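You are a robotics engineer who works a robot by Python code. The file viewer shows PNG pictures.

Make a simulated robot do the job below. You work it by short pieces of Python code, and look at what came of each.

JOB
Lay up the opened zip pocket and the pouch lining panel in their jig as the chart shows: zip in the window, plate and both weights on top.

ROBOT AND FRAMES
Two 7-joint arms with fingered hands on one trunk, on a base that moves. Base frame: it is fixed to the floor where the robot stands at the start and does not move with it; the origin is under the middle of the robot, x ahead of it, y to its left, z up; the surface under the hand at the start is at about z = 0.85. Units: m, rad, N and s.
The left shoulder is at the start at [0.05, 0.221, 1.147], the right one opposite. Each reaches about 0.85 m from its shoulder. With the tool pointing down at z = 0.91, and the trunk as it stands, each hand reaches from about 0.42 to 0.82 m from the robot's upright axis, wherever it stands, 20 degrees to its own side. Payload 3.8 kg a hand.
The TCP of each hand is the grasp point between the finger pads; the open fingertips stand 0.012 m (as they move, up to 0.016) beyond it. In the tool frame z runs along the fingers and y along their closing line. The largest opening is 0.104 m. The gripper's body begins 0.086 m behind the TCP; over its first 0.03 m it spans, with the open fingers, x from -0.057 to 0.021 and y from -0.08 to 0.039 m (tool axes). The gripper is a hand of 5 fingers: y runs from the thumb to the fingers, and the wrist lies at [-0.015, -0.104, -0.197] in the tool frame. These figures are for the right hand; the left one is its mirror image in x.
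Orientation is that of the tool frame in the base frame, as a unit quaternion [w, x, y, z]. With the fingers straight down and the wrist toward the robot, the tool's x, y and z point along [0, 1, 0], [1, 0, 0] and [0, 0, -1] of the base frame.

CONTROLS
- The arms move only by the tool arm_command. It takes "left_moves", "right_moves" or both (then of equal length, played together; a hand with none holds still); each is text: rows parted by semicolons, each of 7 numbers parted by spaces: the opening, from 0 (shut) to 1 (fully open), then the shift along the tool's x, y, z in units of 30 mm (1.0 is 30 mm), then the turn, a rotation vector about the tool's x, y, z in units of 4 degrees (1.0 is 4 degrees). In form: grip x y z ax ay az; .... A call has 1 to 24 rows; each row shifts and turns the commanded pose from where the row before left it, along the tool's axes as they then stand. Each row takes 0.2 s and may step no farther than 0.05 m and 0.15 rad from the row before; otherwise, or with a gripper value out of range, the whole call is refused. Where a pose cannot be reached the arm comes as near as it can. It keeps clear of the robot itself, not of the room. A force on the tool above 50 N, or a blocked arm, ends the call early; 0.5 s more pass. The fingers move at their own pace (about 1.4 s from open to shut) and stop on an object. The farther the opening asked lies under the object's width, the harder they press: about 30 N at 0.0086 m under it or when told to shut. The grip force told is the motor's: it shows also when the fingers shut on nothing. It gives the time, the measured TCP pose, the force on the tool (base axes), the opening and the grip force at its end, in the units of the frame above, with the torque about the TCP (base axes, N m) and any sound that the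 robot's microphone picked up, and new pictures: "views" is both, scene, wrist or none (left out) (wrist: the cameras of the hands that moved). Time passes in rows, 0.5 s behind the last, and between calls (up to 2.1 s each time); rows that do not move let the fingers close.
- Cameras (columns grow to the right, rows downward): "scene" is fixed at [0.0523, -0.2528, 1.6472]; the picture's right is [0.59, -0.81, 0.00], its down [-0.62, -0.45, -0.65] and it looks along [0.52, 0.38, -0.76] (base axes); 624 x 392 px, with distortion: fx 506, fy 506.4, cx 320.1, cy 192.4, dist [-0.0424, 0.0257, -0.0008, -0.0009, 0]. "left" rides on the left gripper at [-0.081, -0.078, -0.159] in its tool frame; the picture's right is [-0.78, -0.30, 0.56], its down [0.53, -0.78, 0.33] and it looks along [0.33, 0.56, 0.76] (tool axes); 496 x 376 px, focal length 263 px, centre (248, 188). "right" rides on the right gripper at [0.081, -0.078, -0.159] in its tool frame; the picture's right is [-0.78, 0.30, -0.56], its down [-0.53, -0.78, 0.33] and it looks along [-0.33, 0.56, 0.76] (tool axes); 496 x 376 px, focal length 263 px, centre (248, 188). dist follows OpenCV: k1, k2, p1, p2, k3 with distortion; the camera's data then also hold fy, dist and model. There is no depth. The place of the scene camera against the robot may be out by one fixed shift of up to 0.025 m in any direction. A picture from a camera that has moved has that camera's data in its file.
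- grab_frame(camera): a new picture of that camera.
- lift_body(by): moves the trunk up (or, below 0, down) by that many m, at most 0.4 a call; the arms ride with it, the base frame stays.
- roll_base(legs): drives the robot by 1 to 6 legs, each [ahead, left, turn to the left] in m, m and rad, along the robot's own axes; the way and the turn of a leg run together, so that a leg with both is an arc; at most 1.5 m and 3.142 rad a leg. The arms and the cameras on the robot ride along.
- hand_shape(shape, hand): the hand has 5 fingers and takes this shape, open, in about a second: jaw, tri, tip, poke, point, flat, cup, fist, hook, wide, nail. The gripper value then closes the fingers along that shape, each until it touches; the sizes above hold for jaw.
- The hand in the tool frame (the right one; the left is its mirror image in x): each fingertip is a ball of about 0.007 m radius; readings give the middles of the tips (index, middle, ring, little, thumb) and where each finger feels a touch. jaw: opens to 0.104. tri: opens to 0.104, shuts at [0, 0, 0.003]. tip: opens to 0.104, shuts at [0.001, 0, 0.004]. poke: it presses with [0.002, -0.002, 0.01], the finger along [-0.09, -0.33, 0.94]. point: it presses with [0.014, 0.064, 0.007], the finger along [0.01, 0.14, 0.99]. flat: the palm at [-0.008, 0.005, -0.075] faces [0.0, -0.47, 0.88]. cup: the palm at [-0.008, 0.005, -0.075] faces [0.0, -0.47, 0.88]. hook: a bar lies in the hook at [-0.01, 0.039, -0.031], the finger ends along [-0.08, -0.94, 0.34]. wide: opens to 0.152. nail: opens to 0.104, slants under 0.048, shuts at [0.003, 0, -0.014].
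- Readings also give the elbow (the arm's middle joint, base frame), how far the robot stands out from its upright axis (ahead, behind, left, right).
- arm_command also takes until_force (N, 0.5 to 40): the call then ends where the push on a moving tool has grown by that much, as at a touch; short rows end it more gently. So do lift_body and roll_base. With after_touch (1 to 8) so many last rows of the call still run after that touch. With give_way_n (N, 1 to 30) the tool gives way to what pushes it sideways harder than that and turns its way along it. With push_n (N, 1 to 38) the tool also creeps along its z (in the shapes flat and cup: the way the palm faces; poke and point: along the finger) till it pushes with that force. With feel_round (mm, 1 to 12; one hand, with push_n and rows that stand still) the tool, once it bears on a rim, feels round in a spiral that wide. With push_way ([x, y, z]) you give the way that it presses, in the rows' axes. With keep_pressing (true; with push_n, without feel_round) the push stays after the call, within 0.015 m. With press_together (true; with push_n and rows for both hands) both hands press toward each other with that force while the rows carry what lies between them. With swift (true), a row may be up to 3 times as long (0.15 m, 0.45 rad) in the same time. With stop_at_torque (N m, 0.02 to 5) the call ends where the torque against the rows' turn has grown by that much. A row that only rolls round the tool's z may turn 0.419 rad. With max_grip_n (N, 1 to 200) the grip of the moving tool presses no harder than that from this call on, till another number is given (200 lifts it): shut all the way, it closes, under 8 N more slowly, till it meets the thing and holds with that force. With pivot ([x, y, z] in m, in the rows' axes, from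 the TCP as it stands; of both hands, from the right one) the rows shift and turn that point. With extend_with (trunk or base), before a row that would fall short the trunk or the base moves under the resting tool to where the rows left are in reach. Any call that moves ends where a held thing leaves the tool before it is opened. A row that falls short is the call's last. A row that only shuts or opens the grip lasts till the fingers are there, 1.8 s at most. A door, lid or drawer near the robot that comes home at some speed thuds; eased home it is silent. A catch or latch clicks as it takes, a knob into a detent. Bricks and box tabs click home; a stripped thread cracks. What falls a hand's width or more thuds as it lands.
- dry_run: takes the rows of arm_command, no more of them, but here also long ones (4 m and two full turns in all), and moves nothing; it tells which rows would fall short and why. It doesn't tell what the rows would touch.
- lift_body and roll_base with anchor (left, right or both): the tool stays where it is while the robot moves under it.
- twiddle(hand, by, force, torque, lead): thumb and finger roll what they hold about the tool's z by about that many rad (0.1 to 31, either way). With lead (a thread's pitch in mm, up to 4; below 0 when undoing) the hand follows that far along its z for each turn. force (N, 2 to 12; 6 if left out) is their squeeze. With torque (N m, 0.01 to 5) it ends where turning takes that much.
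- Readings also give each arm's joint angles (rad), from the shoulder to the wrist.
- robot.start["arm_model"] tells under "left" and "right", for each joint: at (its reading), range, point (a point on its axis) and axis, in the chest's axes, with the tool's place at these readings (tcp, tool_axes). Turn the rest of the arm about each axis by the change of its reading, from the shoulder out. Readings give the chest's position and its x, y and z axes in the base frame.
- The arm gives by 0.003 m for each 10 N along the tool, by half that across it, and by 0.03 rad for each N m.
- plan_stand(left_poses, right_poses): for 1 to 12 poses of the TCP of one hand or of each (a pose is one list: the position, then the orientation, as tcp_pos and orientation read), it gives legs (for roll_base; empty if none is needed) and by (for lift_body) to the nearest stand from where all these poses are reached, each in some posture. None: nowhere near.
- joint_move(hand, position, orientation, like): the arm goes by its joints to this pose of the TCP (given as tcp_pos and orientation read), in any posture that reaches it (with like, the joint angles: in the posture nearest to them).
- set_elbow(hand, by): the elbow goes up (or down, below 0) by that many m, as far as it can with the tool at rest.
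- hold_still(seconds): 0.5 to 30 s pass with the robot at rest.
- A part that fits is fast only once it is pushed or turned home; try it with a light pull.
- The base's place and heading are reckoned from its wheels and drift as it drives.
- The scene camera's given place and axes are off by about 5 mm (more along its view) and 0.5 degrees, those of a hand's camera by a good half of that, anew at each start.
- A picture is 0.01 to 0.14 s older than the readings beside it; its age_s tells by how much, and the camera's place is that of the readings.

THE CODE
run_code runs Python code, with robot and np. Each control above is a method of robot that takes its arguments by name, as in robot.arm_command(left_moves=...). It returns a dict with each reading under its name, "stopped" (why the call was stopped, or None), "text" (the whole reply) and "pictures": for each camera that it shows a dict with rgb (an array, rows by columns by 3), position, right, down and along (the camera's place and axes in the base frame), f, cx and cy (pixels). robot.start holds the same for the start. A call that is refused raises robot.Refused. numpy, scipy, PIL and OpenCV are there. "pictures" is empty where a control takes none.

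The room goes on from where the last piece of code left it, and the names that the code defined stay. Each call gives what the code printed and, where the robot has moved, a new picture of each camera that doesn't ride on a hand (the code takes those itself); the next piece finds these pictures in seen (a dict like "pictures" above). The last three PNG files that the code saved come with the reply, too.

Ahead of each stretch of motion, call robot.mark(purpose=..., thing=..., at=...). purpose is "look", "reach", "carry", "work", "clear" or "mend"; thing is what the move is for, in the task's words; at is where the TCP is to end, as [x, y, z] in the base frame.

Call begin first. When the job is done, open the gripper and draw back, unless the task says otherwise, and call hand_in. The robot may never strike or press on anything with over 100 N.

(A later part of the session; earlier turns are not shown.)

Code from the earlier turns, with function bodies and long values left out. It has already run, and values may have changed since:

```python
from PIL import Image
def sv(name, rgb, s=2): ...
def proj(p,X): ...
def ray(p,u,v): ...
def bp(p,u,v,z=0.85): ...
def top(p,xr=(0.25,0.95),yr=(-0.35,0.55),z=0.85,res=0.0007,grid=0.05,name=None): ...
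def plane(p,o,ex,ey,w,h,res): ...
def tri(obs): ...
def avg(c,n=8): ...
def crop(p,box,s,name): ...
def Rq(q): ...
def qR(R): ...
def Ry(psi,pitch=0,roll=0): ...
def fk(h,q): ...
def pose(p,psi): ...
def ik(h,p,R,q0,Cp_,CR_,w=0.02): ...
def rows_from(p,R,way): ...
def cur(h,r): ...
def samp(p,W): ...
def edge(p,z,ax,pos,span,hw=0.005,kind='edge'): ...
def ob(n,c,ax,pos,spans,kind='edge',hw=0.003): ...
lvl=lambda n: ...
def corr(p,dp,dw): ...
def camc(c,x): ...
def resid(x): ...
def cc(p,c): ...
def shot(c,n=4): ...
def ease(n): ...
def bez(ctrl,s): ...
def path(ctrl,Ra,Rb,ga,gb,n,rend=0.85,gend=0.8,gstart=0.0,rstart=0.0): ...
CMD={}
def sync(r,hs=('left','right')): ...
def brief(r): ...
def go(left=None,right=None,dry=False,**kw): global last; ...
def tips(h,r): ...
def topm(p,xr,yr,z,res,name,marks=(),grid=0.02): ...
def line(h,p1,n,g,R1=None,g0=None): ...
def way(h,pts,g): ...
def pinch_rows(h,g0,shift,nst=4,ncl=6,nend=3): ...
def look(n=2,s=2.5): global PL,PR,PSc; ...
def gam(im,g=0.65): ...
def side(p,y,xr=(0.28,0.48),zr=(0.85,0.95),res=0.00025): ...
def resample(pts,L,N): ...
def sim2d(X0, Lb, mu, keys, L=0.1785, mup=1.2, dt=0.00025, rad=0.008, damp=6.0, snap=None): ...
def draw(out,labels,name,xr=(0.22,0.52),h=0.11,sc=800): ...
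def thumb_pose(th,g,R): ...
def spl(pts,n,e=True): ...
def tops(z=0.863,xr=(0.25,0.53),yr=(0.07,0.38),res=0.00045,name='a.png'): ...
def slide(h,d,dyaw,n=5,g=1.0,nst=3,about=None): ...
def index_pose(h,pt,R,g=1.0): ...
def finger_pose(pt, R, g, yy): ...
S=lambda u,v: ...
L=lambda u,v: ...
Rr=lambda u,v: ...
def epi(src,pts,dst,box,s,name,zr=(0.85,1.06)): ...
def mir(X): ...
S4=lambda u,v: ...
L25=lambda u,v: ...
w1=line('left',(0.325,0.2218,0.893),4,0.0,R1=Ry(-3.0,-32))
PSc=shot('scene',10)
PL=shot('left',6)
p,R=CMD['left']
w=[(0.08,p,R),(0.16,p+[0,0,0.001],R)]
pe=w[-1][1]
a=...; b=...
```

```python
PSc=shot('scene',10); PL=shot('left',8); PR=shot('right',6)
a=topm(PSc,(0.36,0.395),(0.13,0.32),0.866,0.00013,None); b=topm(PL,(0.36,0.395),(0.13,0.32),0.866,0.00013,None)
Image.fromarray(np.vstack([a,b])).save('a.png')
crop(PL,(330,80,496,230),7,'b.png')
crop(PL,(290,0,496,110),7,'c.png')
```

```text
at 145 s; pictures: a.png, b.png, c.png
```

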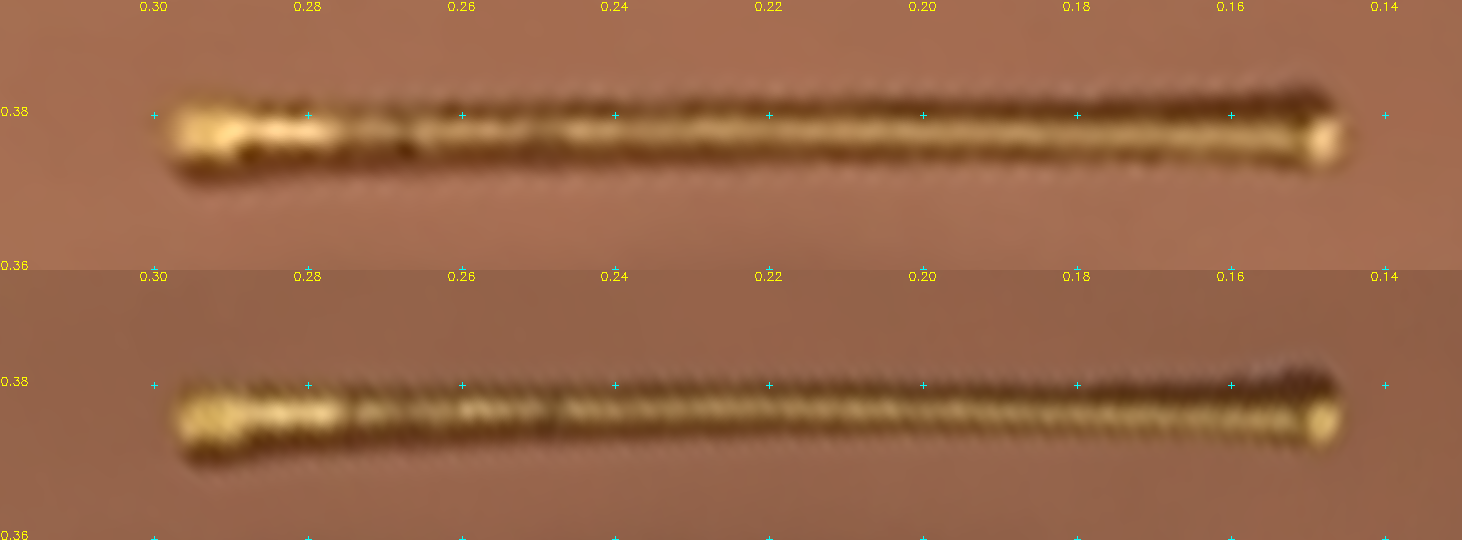

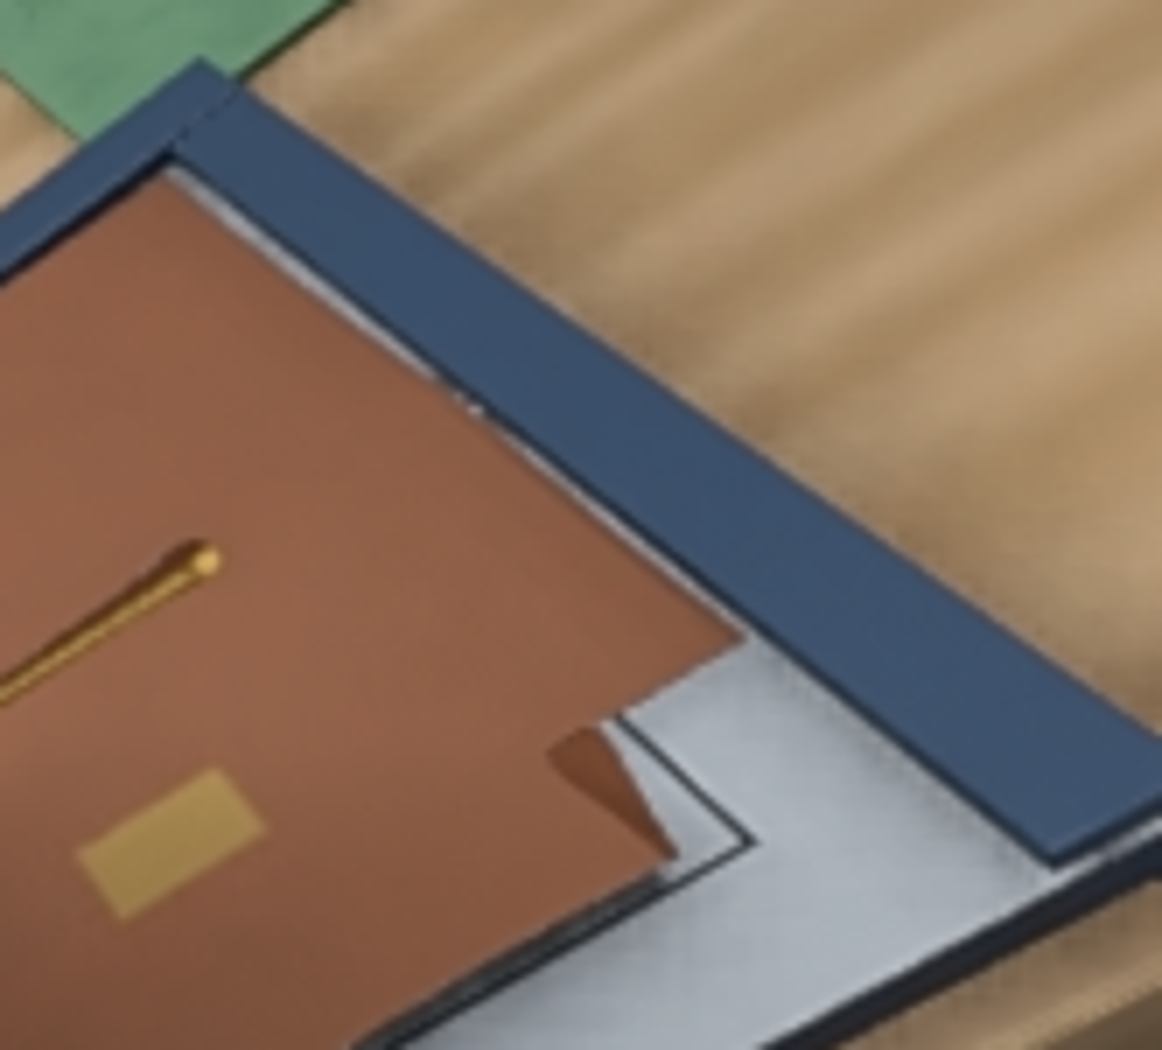

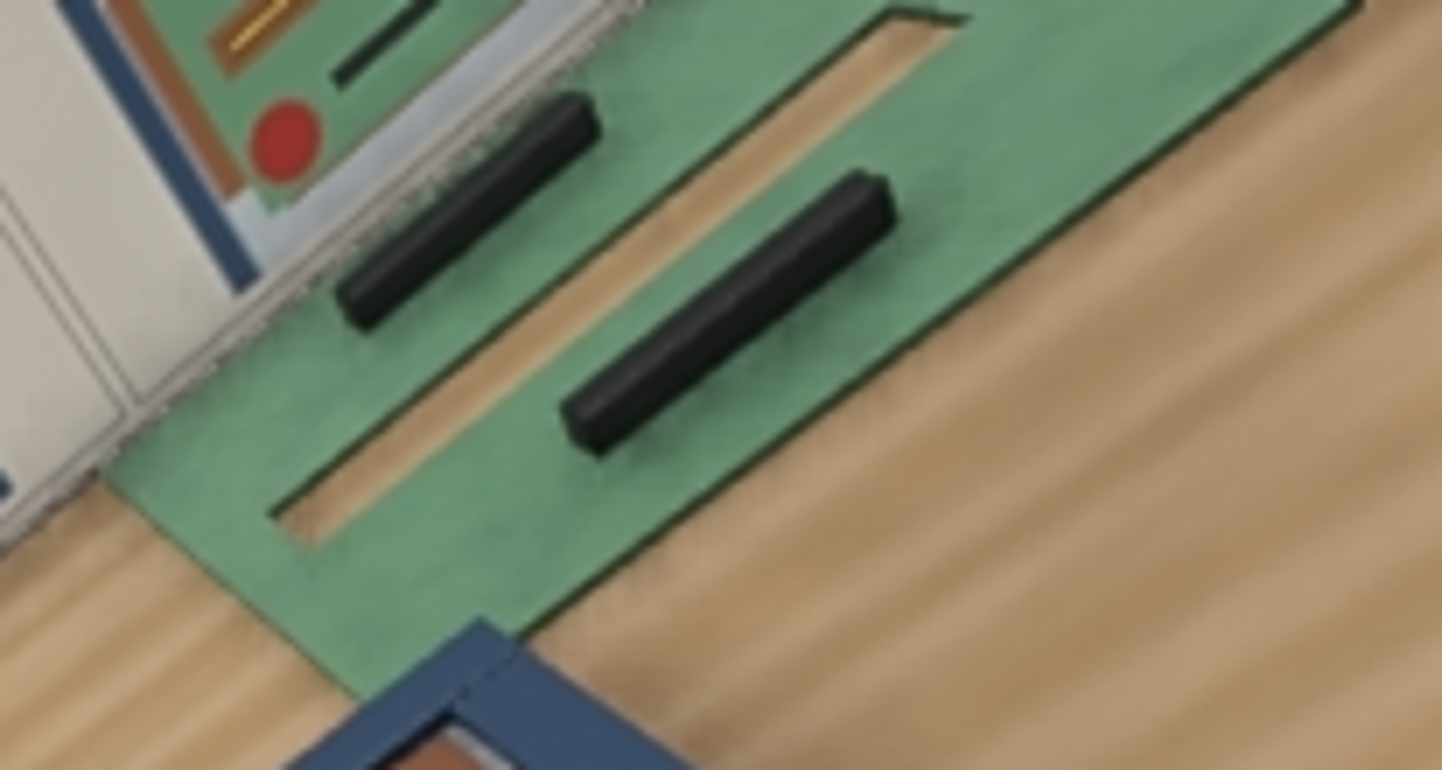

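```python
def cropg(p,box,s,name,g=0.5):
    im=Image.fromarray(gam(p['rgb'],g)).crop(box); im=im.resize((im.width*s,im.height*s),Image.BICUBIC); im.save(name)
cropg(PSc,(330,180,420,262),14,'a.png')
cropg(PL,(330,5,430,75),14,'b.png')
cropg(PSc,(415,245,475,325),12,'c.png')
```

```text
at 145 s; pictures: a.png, b.png, c.png
```

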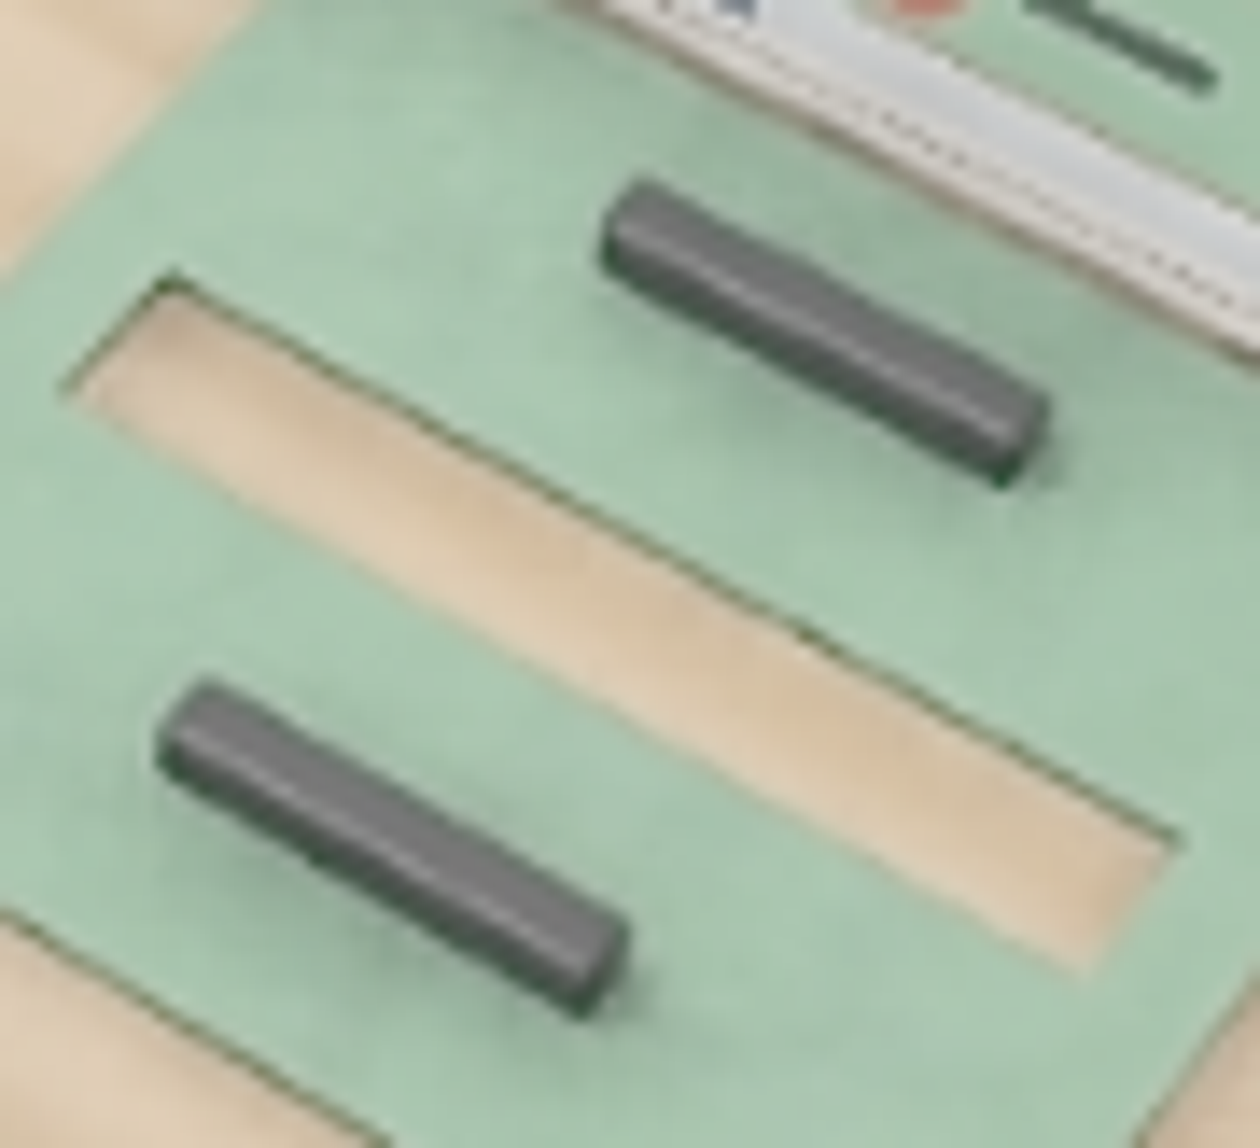

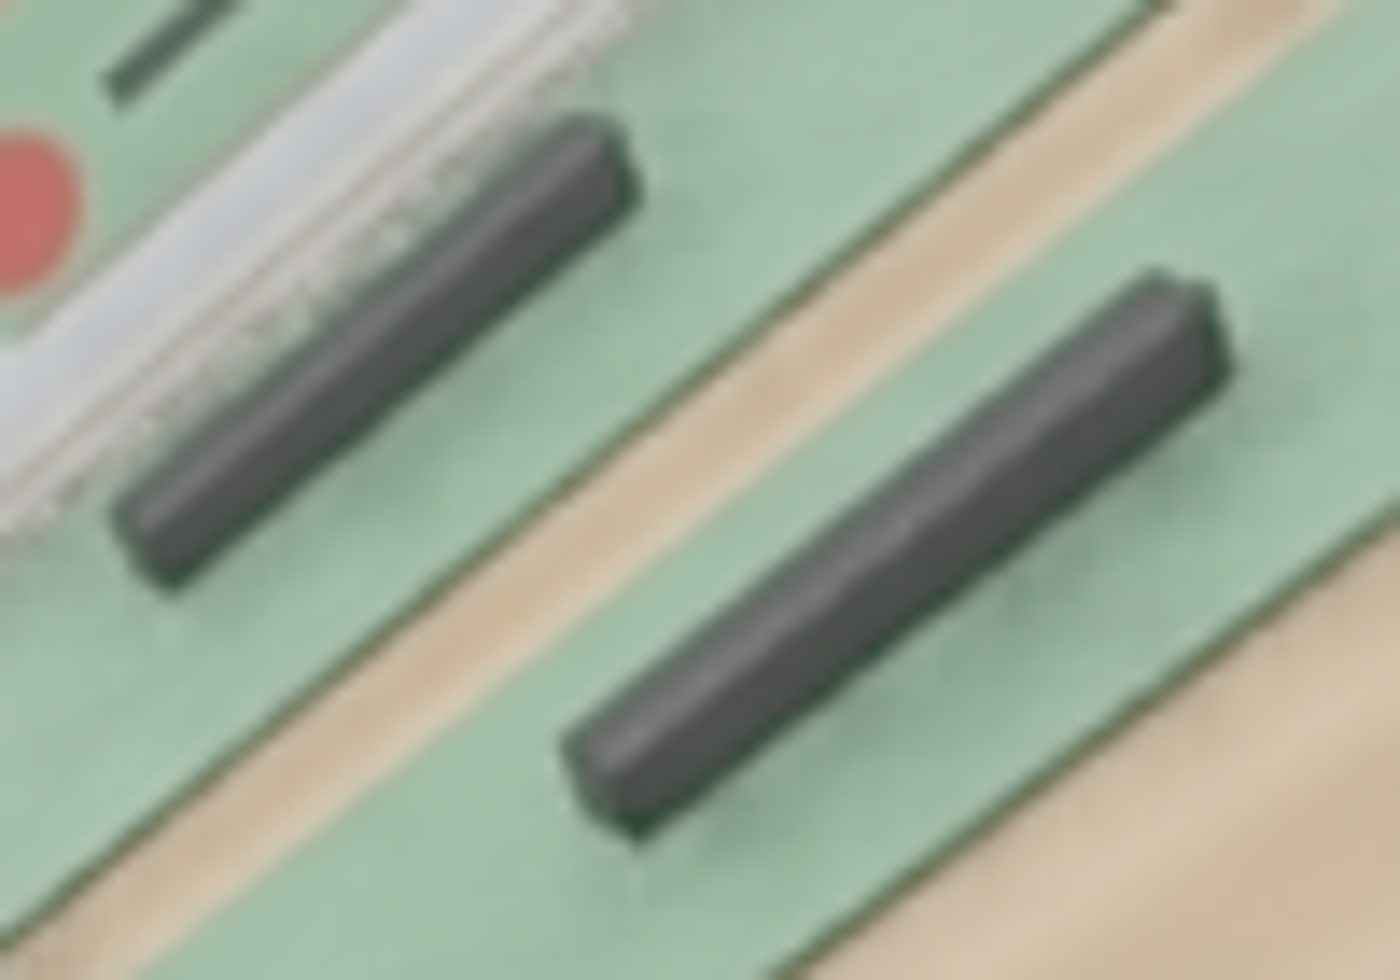

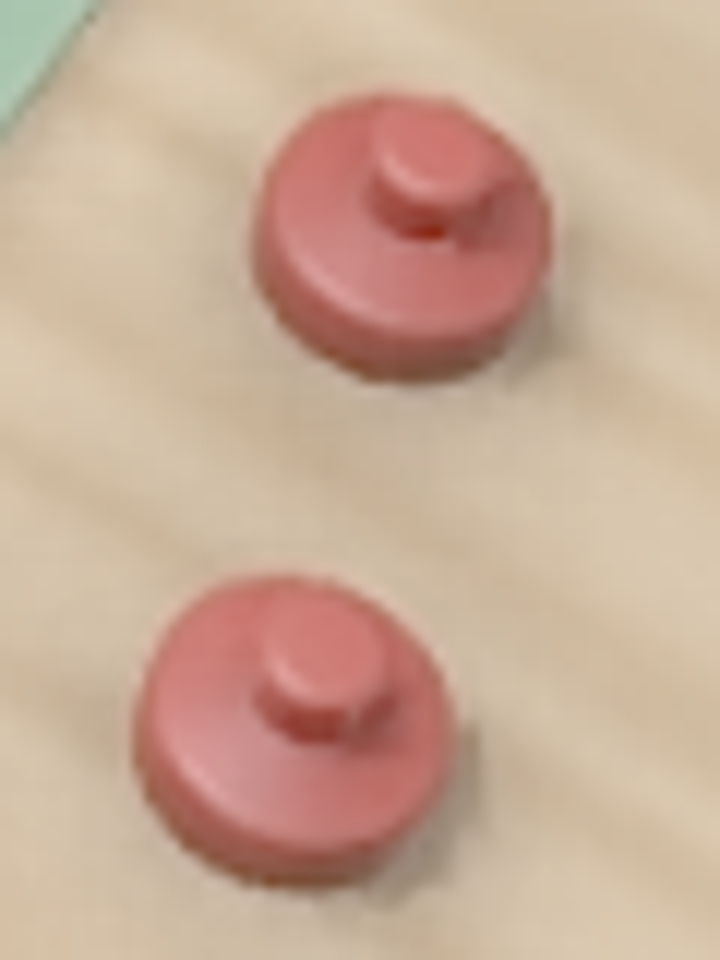

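```python
Sa=lambda u,v:(PSc,330+u/14-0.5,180+v/14-0.5)
Lb_=lambda u,v:(PL,330+u/14-0.5,5+v/14-0.5)
Lc=lambda u,v:(PL,290+u/7-0.5,v/7-0.5)
for nm,o in (('near top far-left',[Sa(208,672),Lb_(555,740)]),('near top near-left',[Sa(152,732),Lb_(608,772)]),('near bottom near-left',[Sa(158,778),Lb_(638,850)]),
             ('near top far-right',[Sa(636,922),Lb_(1160,262)]),('near top near-right',[Sa(587,978),Lb_(1215,285)]),('near bottom near-right',[Sa(585,1028),Lb_(1240,378)]),
             ('far top far-left',[Sa(643,172),Lb_(105,510)]),('far bottom near-left',[Sa(597,270),Lb_(172,603)]),('far top far-right',[Sa(1055,398),Lb_(575,108)]),('far bottom near-right',[Sa(1005,495),Lb_(648,200)]),
             ('win far-left',[Sa(172,265),Lc(266,513)]),('win near-left',[Sa(52,392),Lc(316,550)]),('win far-right',[Sa(1192,835),Lc(892,4)]),('win near-right',[Sa(1087,985),Lc(975,16)])):
    X,e=tri(o); print(nm,np.round(X,4),e)
cropg(PR,(110,10,180,100),11,'a.png')
```

```text
near top far-left [0.5374 0.0397 0.8649] [array([0. , 0.2]), array([-0.3, -0.1])]
near top near-left [0.5249 0.0403 0.8653] [array([-0.,  0.]), array([-0., -0.])]
near bottom near-left [0.5262 0.0398 0.8539] [array([-0. , -0.1]), array([ 0.1, -0. ])]
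near top far-right [ 0.5367 -0.0288  0.8654] [array([-0. ,  0.4]), array([-0.5, -0.1])]
near top near-right [ 0.526  -0.028   0.8655] [array([-0.,  0.]), array([-0., -0.])]
near bottom near-right [ 0.5264 -0.0285  0.8542] [array([-0. , -0.1]), array([0.1, 0. ])]
far top far-left [0.6474 0.04   0.8645] [array([0. , 0.3]), array([-0.3, -0.1])]
far bottom near-left [0.637  0.0401 0.8531] [array([-0. ,  0.1]), array([-0.1, -0. ])]
far top far-right [ 0.6467 -0.0282  0.865 ] [array([-0.,  0.]), array([-0., -0.])]
far bottom near-right [ 0.6358 -0.0281  0.8543] [array([-0., -0.]), array([ 0., -0.])]
win far-left [0.6011 0.0892 0.8528] [array([0.1, 0.4]), array([-0.5, -0.1])]
win near-left [0.5713 0.0892 0.8536] [array([0.1, 0.5]), array([-0.5, -0.1])]
win far-right [ 0.6014 -0.0779  0.8523] [array([0. , 0.4]), array([-0.5, -0.1])]
win near-right [ 0.5727 -0.078   0.8527] [array([-0. , -0.2]), array([0.3, 0. ])]
at 145 s; pictures: a.png
```

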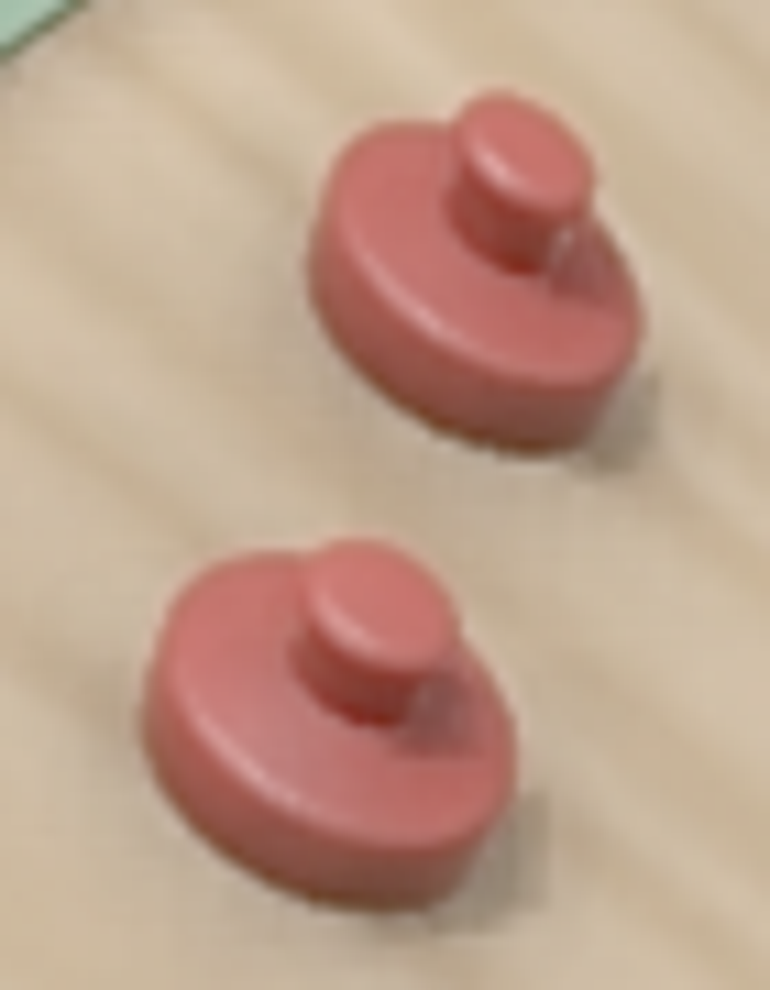

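```python
Sc=lambda u,v:(PSc,415+u/12-0.5,245+v/12-0.5)
Ra=lambda u,v:(PR,110+u/11-0.5,10+v/11-0.5)
print('far knob',tri([Sc(435,148),Ra(525,158)])); print('near knob',tri([Sc(325,645),Ra(383,605)]))
print('far disc',tri([Sc(408,218),Ra(482,252)])); print('near disc',tri([Sc(300,715),Ra(335,697)]))
for sh in ((0.135,0.04),(0.15,0.0),(0.15,0.02),(0.12,0.03)):
    d=np.array([sh[0],sh[1],0]); print('shift',sh)
    wl=[(0.9,np.array(p)-d,Ry(0)) for p in ((0.5865,0.004,0.92),(0.5865,0.004,0.848),(0.5865,0.004,0.89),(0.377,0.222,0.89),(0.377,0.222,0.86),(0.377,0.222,0.95),(0.36,0.42,1.0))]
    go(left=wl,dry=True)
    wr=[(0.5,np.array(p)-d,Ry(ya)) for p,ya in (((0.587,-0.152,0.93),10),((0.587,-0.152,0.875),10),((0.587,-0.152,0.93),10),((0.316,0.297,0.93),45),((0.316,0.297,0.89),45),((0.316,0.297,0.95),45),((0.503,-0.178,0.93),10),((0.503,-0.178,0.875),10),((0.437,0.152,0.93),30),((0.437,0.152,0.89),30))]
    wl2=[(0.9,np.array((0.36,0.50,1.0))-d,Ry(0))]*len(wr)
    go(left=wl2,right=wr,dry=True)
```

```text
far knob (array([ 0.58978165, -0.15533818,  0.87723026]), [array([0.7, 0.1]), array([-0.8, -0.4])])
near knob (array([ 0.50696955, -0.18080658,  0.87635797]), [array([0.8, 0.1]), array([-1.1, -0.4])])
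far disc (array([ 0.58605167, -0.1556491 ,  0.86310931]), [array([0.5, 0.1]), array([-0.7, -0.3])])
near disc (array([ 0.50308347, -0.18111795,  0.8623251 ]), [array([0.4, 0.1]), array([-0.6, -0.2])])
shift (0.135, 0.04)
every row is in reach
every row is in reach
shift (0.15, 0.0)
every row is in reach
every row is in reach
shift (0.15, 0.02)
every row is in reach
every row is in reach
shift (0.12, 0.03)
every row is in reach
every row is in reach
at 147 s; pictures: scene
```

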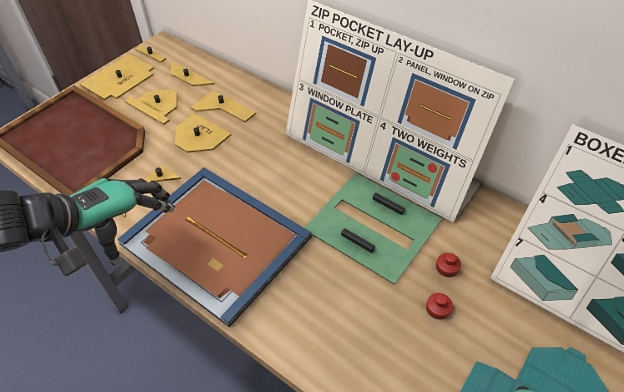

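```python
robot.mark(purpose='reach',thing='window plate',at=[0.5865,0.004,0.92])
r=robot.roll_base(legs=[[0.14,0.02,0.0]]); last=r
print(r['stopped'],r['robot x, y, heading'])
r=robot.hand_shape(shape='wide',hand='left'); last=r; sync(r); brief(r)
look(4); sv('c.png',PSc['rgb'],2)
```

```text
None [-0.0805, 0.0804, -0.001]
stopped: None t 150.2
left [0.405  0.2721 0.982 ] yaw -3.0 z [ 0.241 -0.009 -0.97 ] F [-0.3, 0.1, 0.4] T [0.01, 0.0, -0.01] w 0.1496 gf 0.1
   tips [[-0.0062, 0.0823, -0.0131], [0.0114, 0.0821, -0.013], [0.027, 0.0793, -0.013], [0.0455, 0.0736, -0.0328], [0.0003, -0.0824, -0.0138]] q [0.597, 0.878, -0.363, 2.377, 0.557, -1.515, 0.757]
right [ 0.44   -0.3194  1.0107] yaw 0.1 z [ 0.001 -0.001 -1.   ] F [-0.1, 0.3, -0.6] T [-0.05, -0.01, 0.04] w 0.0955 gf 0.0
   tips [[0.0001, 0.0536, 0.0041], [-0.0081, -0.0043, -0.0474], [-0.0246, -0.0071, -0.0562], [-0.0375, -0.0082, -0.0624], [0.0003, -0.0544, 0.0032]] q [1.52, 1.473, -1.192, 1.864, -1.787, 1.159, -2.721]
at 150 s; pictures: scene, a.png, b.png, c.png
```

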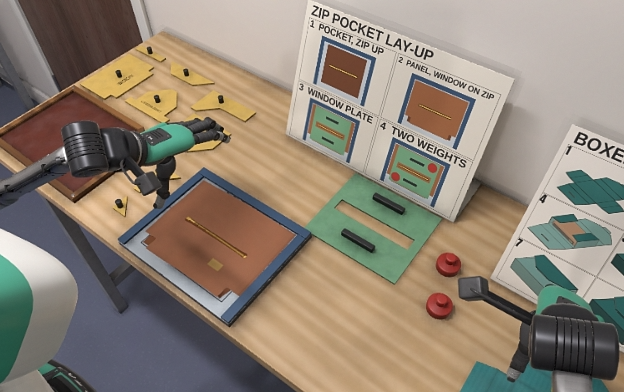

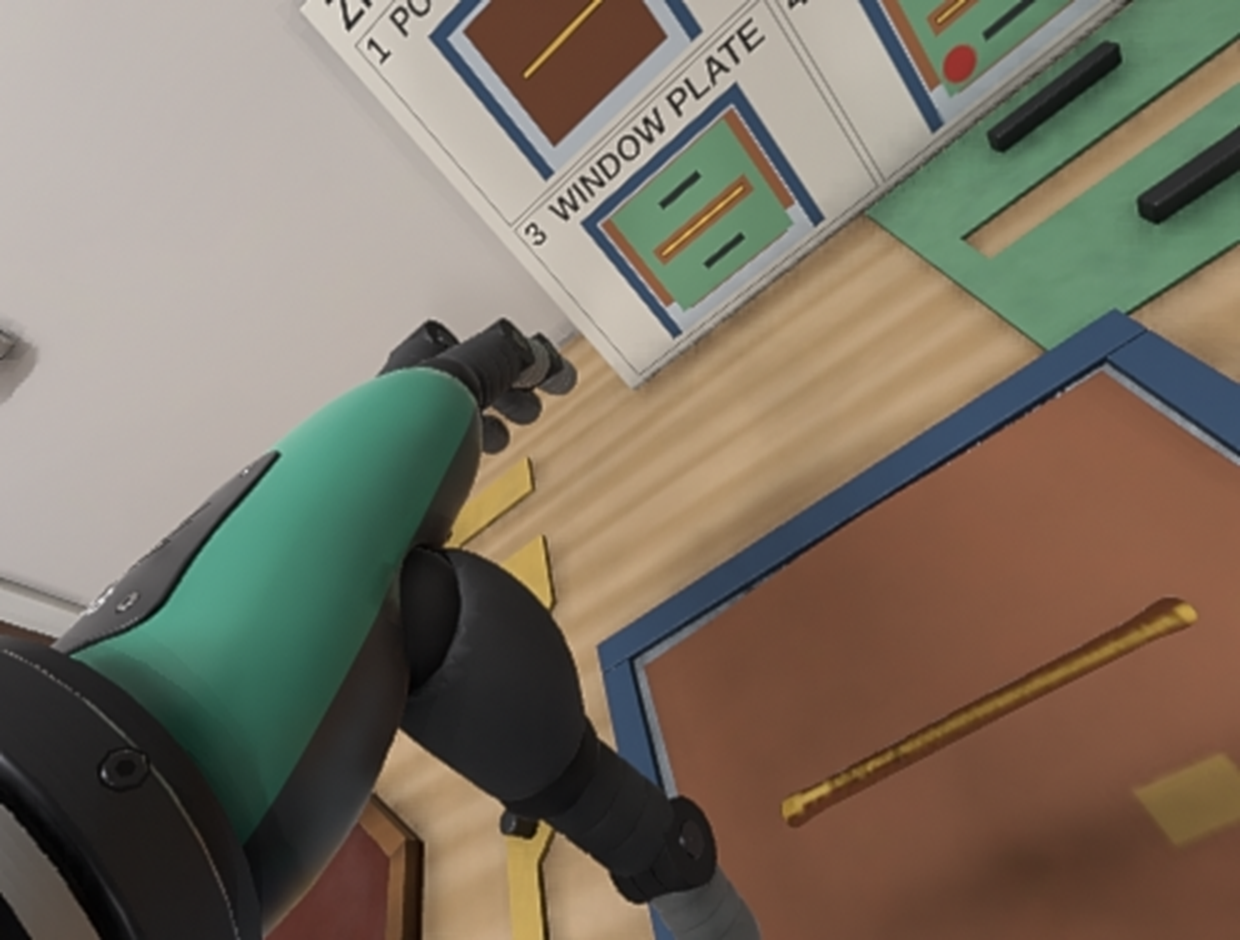

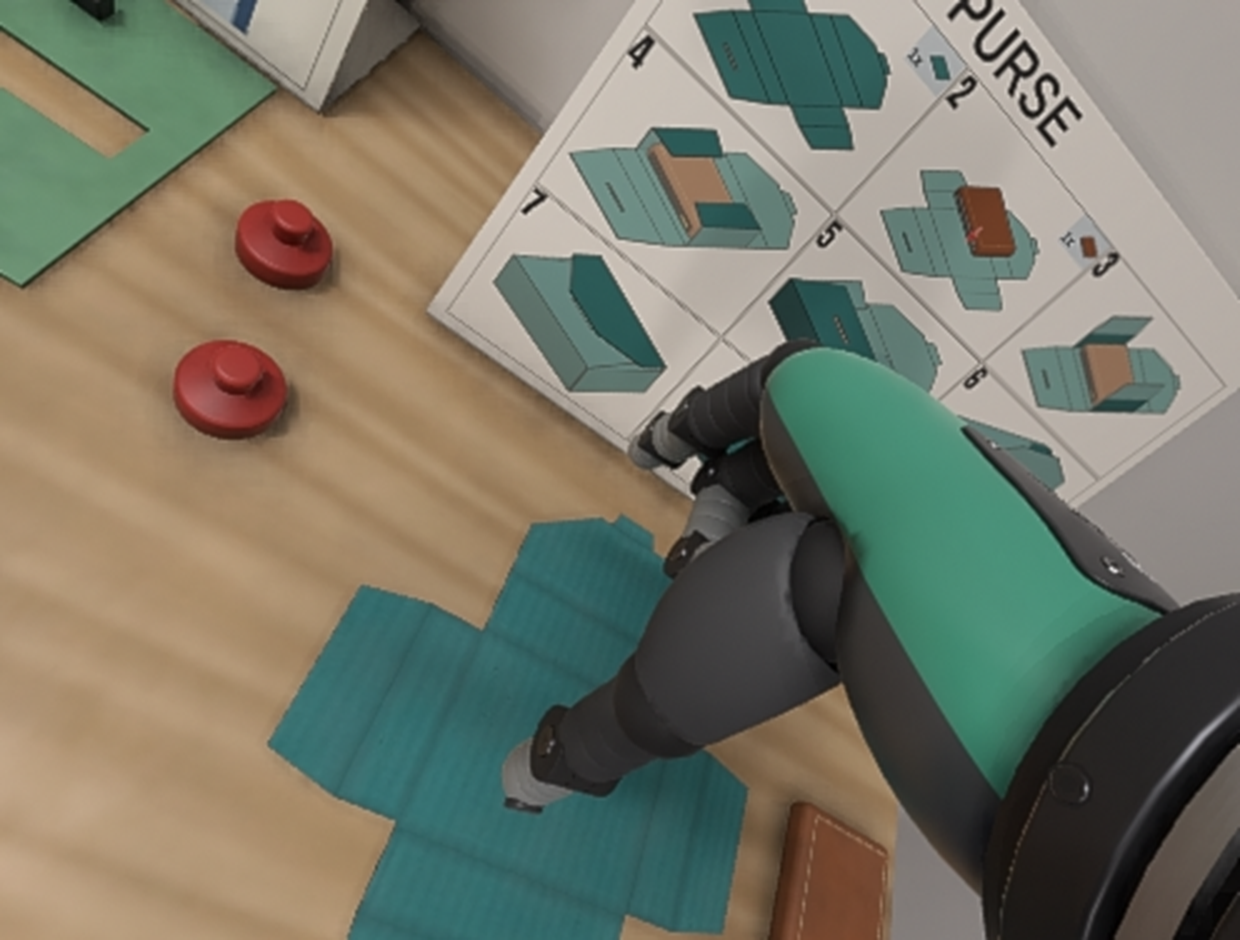

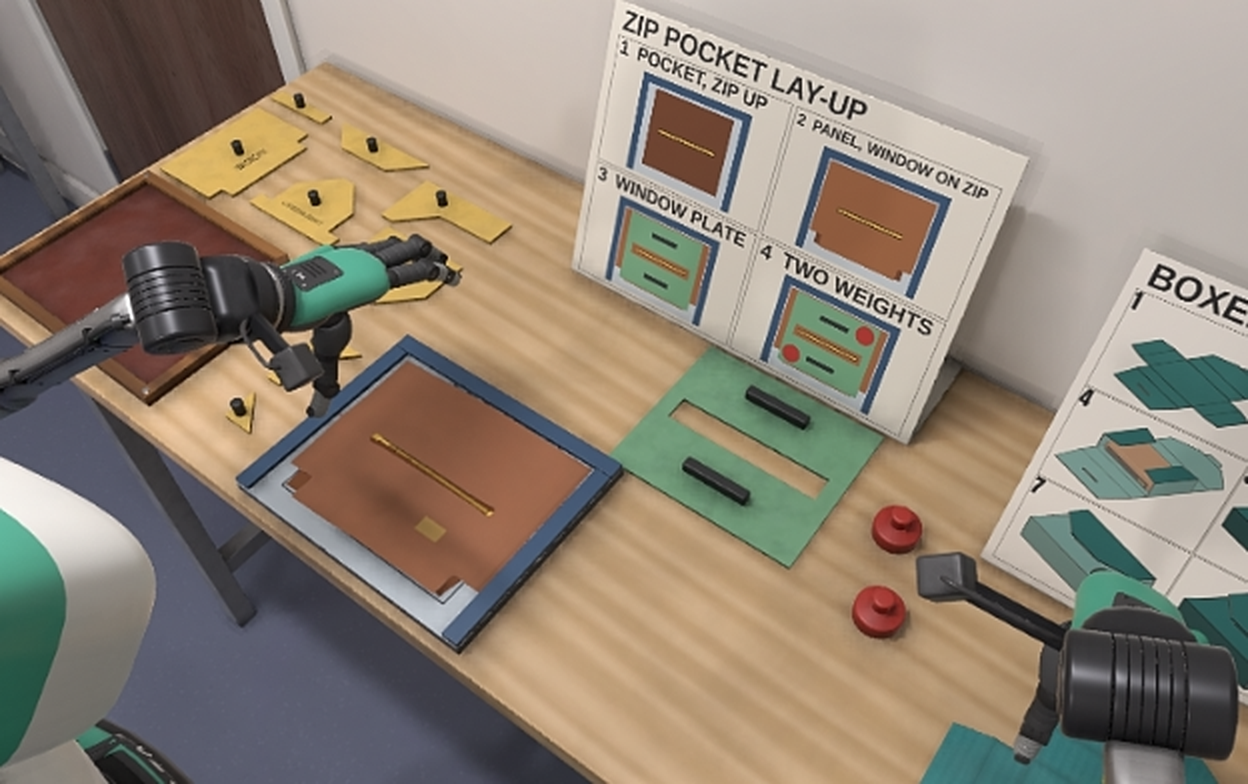

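```python
PL=shot('left',6)
print('far outer',[edge(PL,0.867,'x',0.4912,(y,y+0.02),0.006) for y in (0.11,0.16,0.21,0.26,0.31)])
print('left outer',[edge(PL,0.867,'y',0.3645,(x,x+0.01),0.006) for x in (0.45,0.47)],[edge(PSc,0.867,'y',0.3645,(x,x+0.01),0.006) for x in (0.45,0.47)])
print('right outer',[edge(PL,0.867,'y',0.0835,(x,x+0.01),0.006) for x in (0.46,0.475)])
print('plate left',[edge(p,0.8532,'y',0.108,(x,x+0.02),0.006) for x in (0.52,0.6) for p in (PL,PSc)])
print('plate right',[edge(p,0.8532,'y',-0.096,(x,x+0.02),0.006) for x in (0.52,0.6) for p in (PR,PSc)])
a=topm(PL,(0.36,0.395),(0.13,0.32),0.866,0.00013,None)
Image.fromarray(a).save('a.png')
a=topm(PL,(0.48,0.69),(-0.12,0.13),0.865,0.0005,None);b=topm(PSc,(0.48,0.69),(-0.12,0.13),0.865,0.0005,None);c=topm(PR,(0.48,0.69),(-0.12,0.13),0.865,0.0005,None)
Image.fromarray(np.hstack([a,b,c])).save('b.png')
cropg(PSc,(130,105,240,220),9,'c.png',0.6)
```

```text
far outer [np.float64(0.49179999999999996), np.float64(0.4916), np.float64(0.4916), np.float64(0.49139999999999995), np.float64(0.4915)]
left outer [np.float64(0.36319999999999997), np.float64(0.36319999999999997)] [np.float64(0.36439999999999995), np.float64(0.36449999999999994)]
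right outer [np.float64(0.08349999999999996), np.float64(0.08349999999999996)]
plate left [np.float64(0.10659999999999996), np.float64(0.10779999999999995), np.float64(0.10869999999999995), np.float64(0.10809999999999995)]
plate right [np.float64(-0.09930000000000003), np.float64(-0.09510000000000006), np.float64(-0.09900000000000003), np.float64(-0.09500000000000006)]
at 150 s; pictures: a.png, b.png, c.png
```

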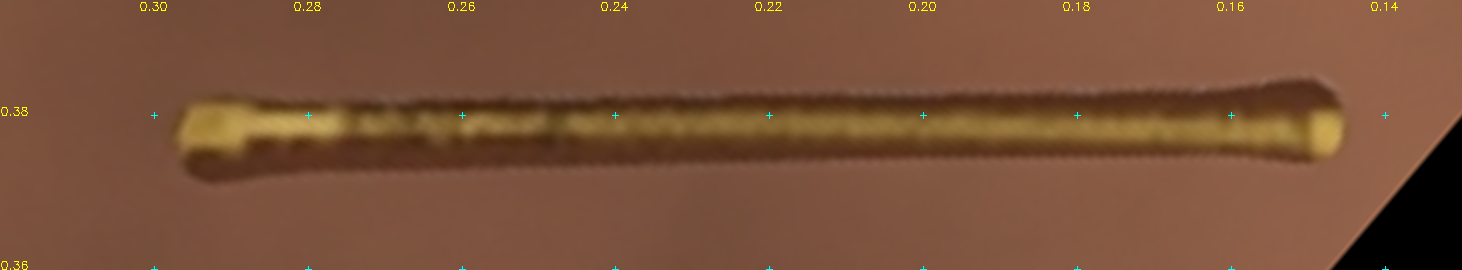

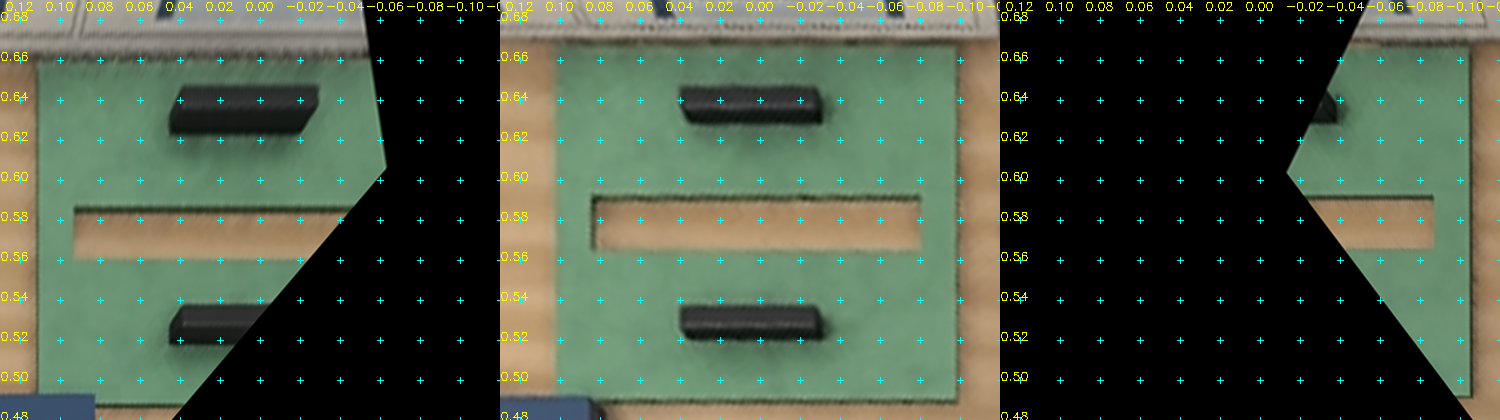

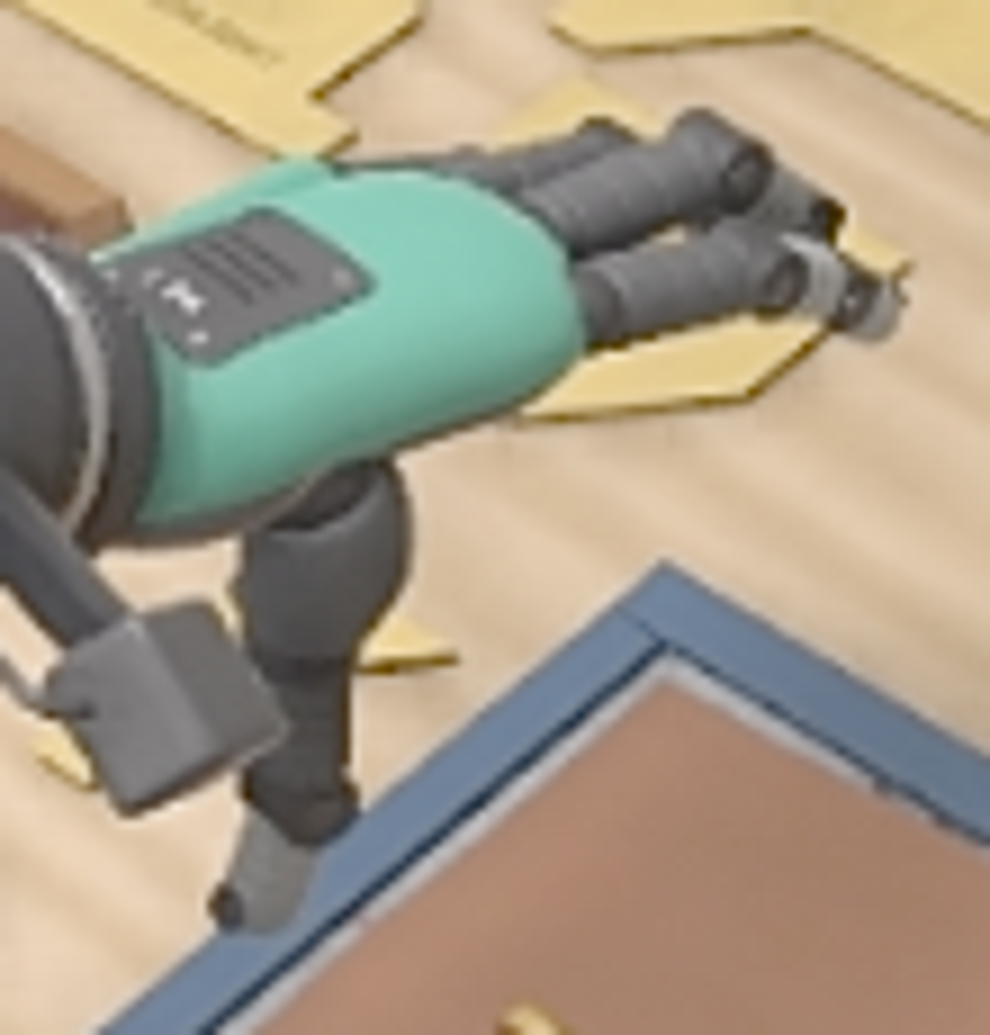

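```python
p,R=cur('left',last)
def onplane(o,xt):
    pic,u,v=o; d=ray(pic,u,v); c=R.T@(pic['position']-p); dd=R.T@d; t=(xt-c[0])/dd[0]; return np.round(c+t*dd,4)
S9=lambda u,v:(PSc,130+u/9-0.5,105+v/9-0.5)
def totool(X): return np.round(R.T@(X-p),4)
for nm,o,xt in (('th tip',S9(255,897),0),('th ip',S9(300,800),0),('th mcp',S9(303,660),0),('th base',S9(330,540),0),('ix tip',S9(872,312),-0.006),('ix dip',S9(850,292),-0.006),('ix pip',S9(775,262),-0.006),('ix mcp',S9(590,305),-0.006)):
    print(nm,onplane(o,xt))
for nm,o in (('th ip',[S9(300,800),L25(665,850)]),('th mcp',[S9(303,660),L25(565,780)])):
    X,e=tri(o); print(nm,totool(X),e)
im=side(PSc,p[1],xr=(0.28,0.52),zr=(0.94,1.12),res=0.00022); Image.fromarray(im).save('a.png')
print(np.round(tips('left',last),4))
```

```text
th tip [ 0.     -0.0826 -0.0147]
th ip [ 0.     -0.0646 -0.025 ]
th mcp [ 0.     -0.0477 -0.0523]
th base [ 0.     -0.0304 -0.0701]
ix tip [-0.006   0.0812 -0.0105]
ix dip [-0.006   0.0791 -0.0198]
ix pip [-0.006   0.0684 -0.0426]
ix mcp [-0.006   0.0325 -0.0719]
th ip [-0.001  -0.0638 -0.0259] [array([ 0.4, -0.3]), array([0.3, 2. ])]
th mcp [ 0.0007 -0.0477 -0.0511] [array([0. , 0.2]), array([-0.5, -0.2])]
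[[0.4813 0.2619 1.0146]
 [0.482  0.2795 1.0145]
 [0.4801 0.2952 1.0138]
 [0.4707 0.3141 1.0317]
 [0.3218 0.2767 0.9755]]
at 150 s; pictures: a.png
```

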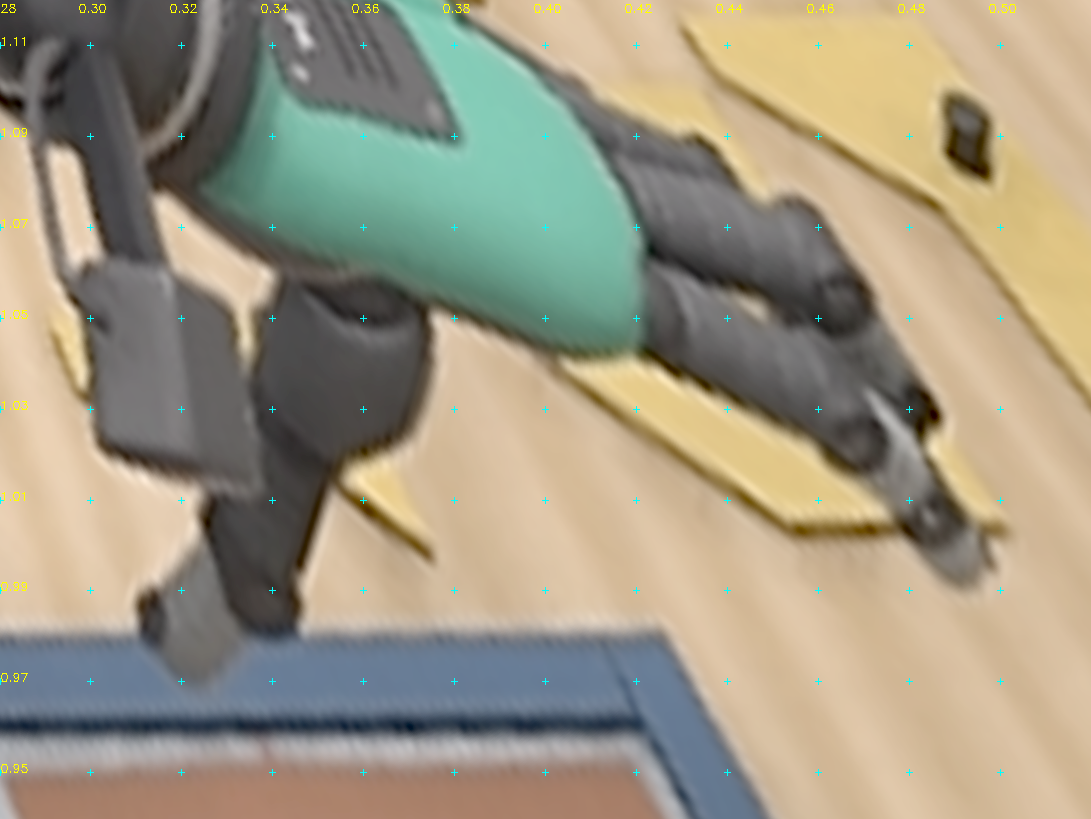

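```python
p,R=CMD['left']
tgt=np.array([0.586,0.002,0.895])
w=path([p,p+[0.04,-0.12,0.0],tgt+[-0.02,0.03,0.07],tgt],R,Ry(0),1.0,0.9,13)
if go(left=w,dry=True):
    robot.mark(purpose='reach',thing='window plate',at=[float(v) for v in tgt])
    r=go(left=w,max_grip_n=200)
    print(np.round(tips('left',r),4))
    look(4); cropg(PSc,(280,140,440,300),7,'c.png',0.7)
```

```text
every row is in reach
stopped: None t 153.2
left [ 5.862e-01 -6.000e-04  8.979e-01] yaw 0.0 z [ 0.  0. -1.] F [-0.8, 0.2, -0.5] T [-0.02, 0.0, 0.01] w 0.136 gf 0.0
   tips [[-0.0062, 0.0753, -0.008], [0.0106, 0.0749, -0.0061], [0.0274, 0.0767, -0.0101], [0.0445, 0.071, -0.0303], [0.0, -0.0769, -0.0077]] q [1.368, -0.108, -1.075, 0.864, 0.475, -1.285, 0.871]
right [ 0.4405 -0.3204  1.0098] yaw 0.1 z [ 0.  0. -1.] F [0.1, -0.1, -0.3] T [0.02, 0.04, -0.01] w 0.0955 gf 0.1
   tips [[0.0001, 0.0536, 0.0041], [-0.0081, -0.0043, -0.0474], [-0.0246, -0.0071, -0.0562], [-0.0375, -0.0082, -0.0624], [0.0003, -0.0544, 0.0032]] q [1.52, 1.473, -1.192, 1.864, -1.787, 1.159, -2.721]
   left joints allow a turn about the tool's z of [1.047, -0.524]
[[ 6.615e-01 -6.800e-03  9.059e-01]
 [ 6.611e-01  1.000e-02  9.040e-01]
 [ 6.629e-01  2.680e-02  9.080e-01]
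 [ 6.572e-01  4.390e-02  9.282e-01]
 [ 5.093e-01 -6.000e-04  9.056e-01]]
at 153 s; pictures: scene, a.png, b.png, c.png
```

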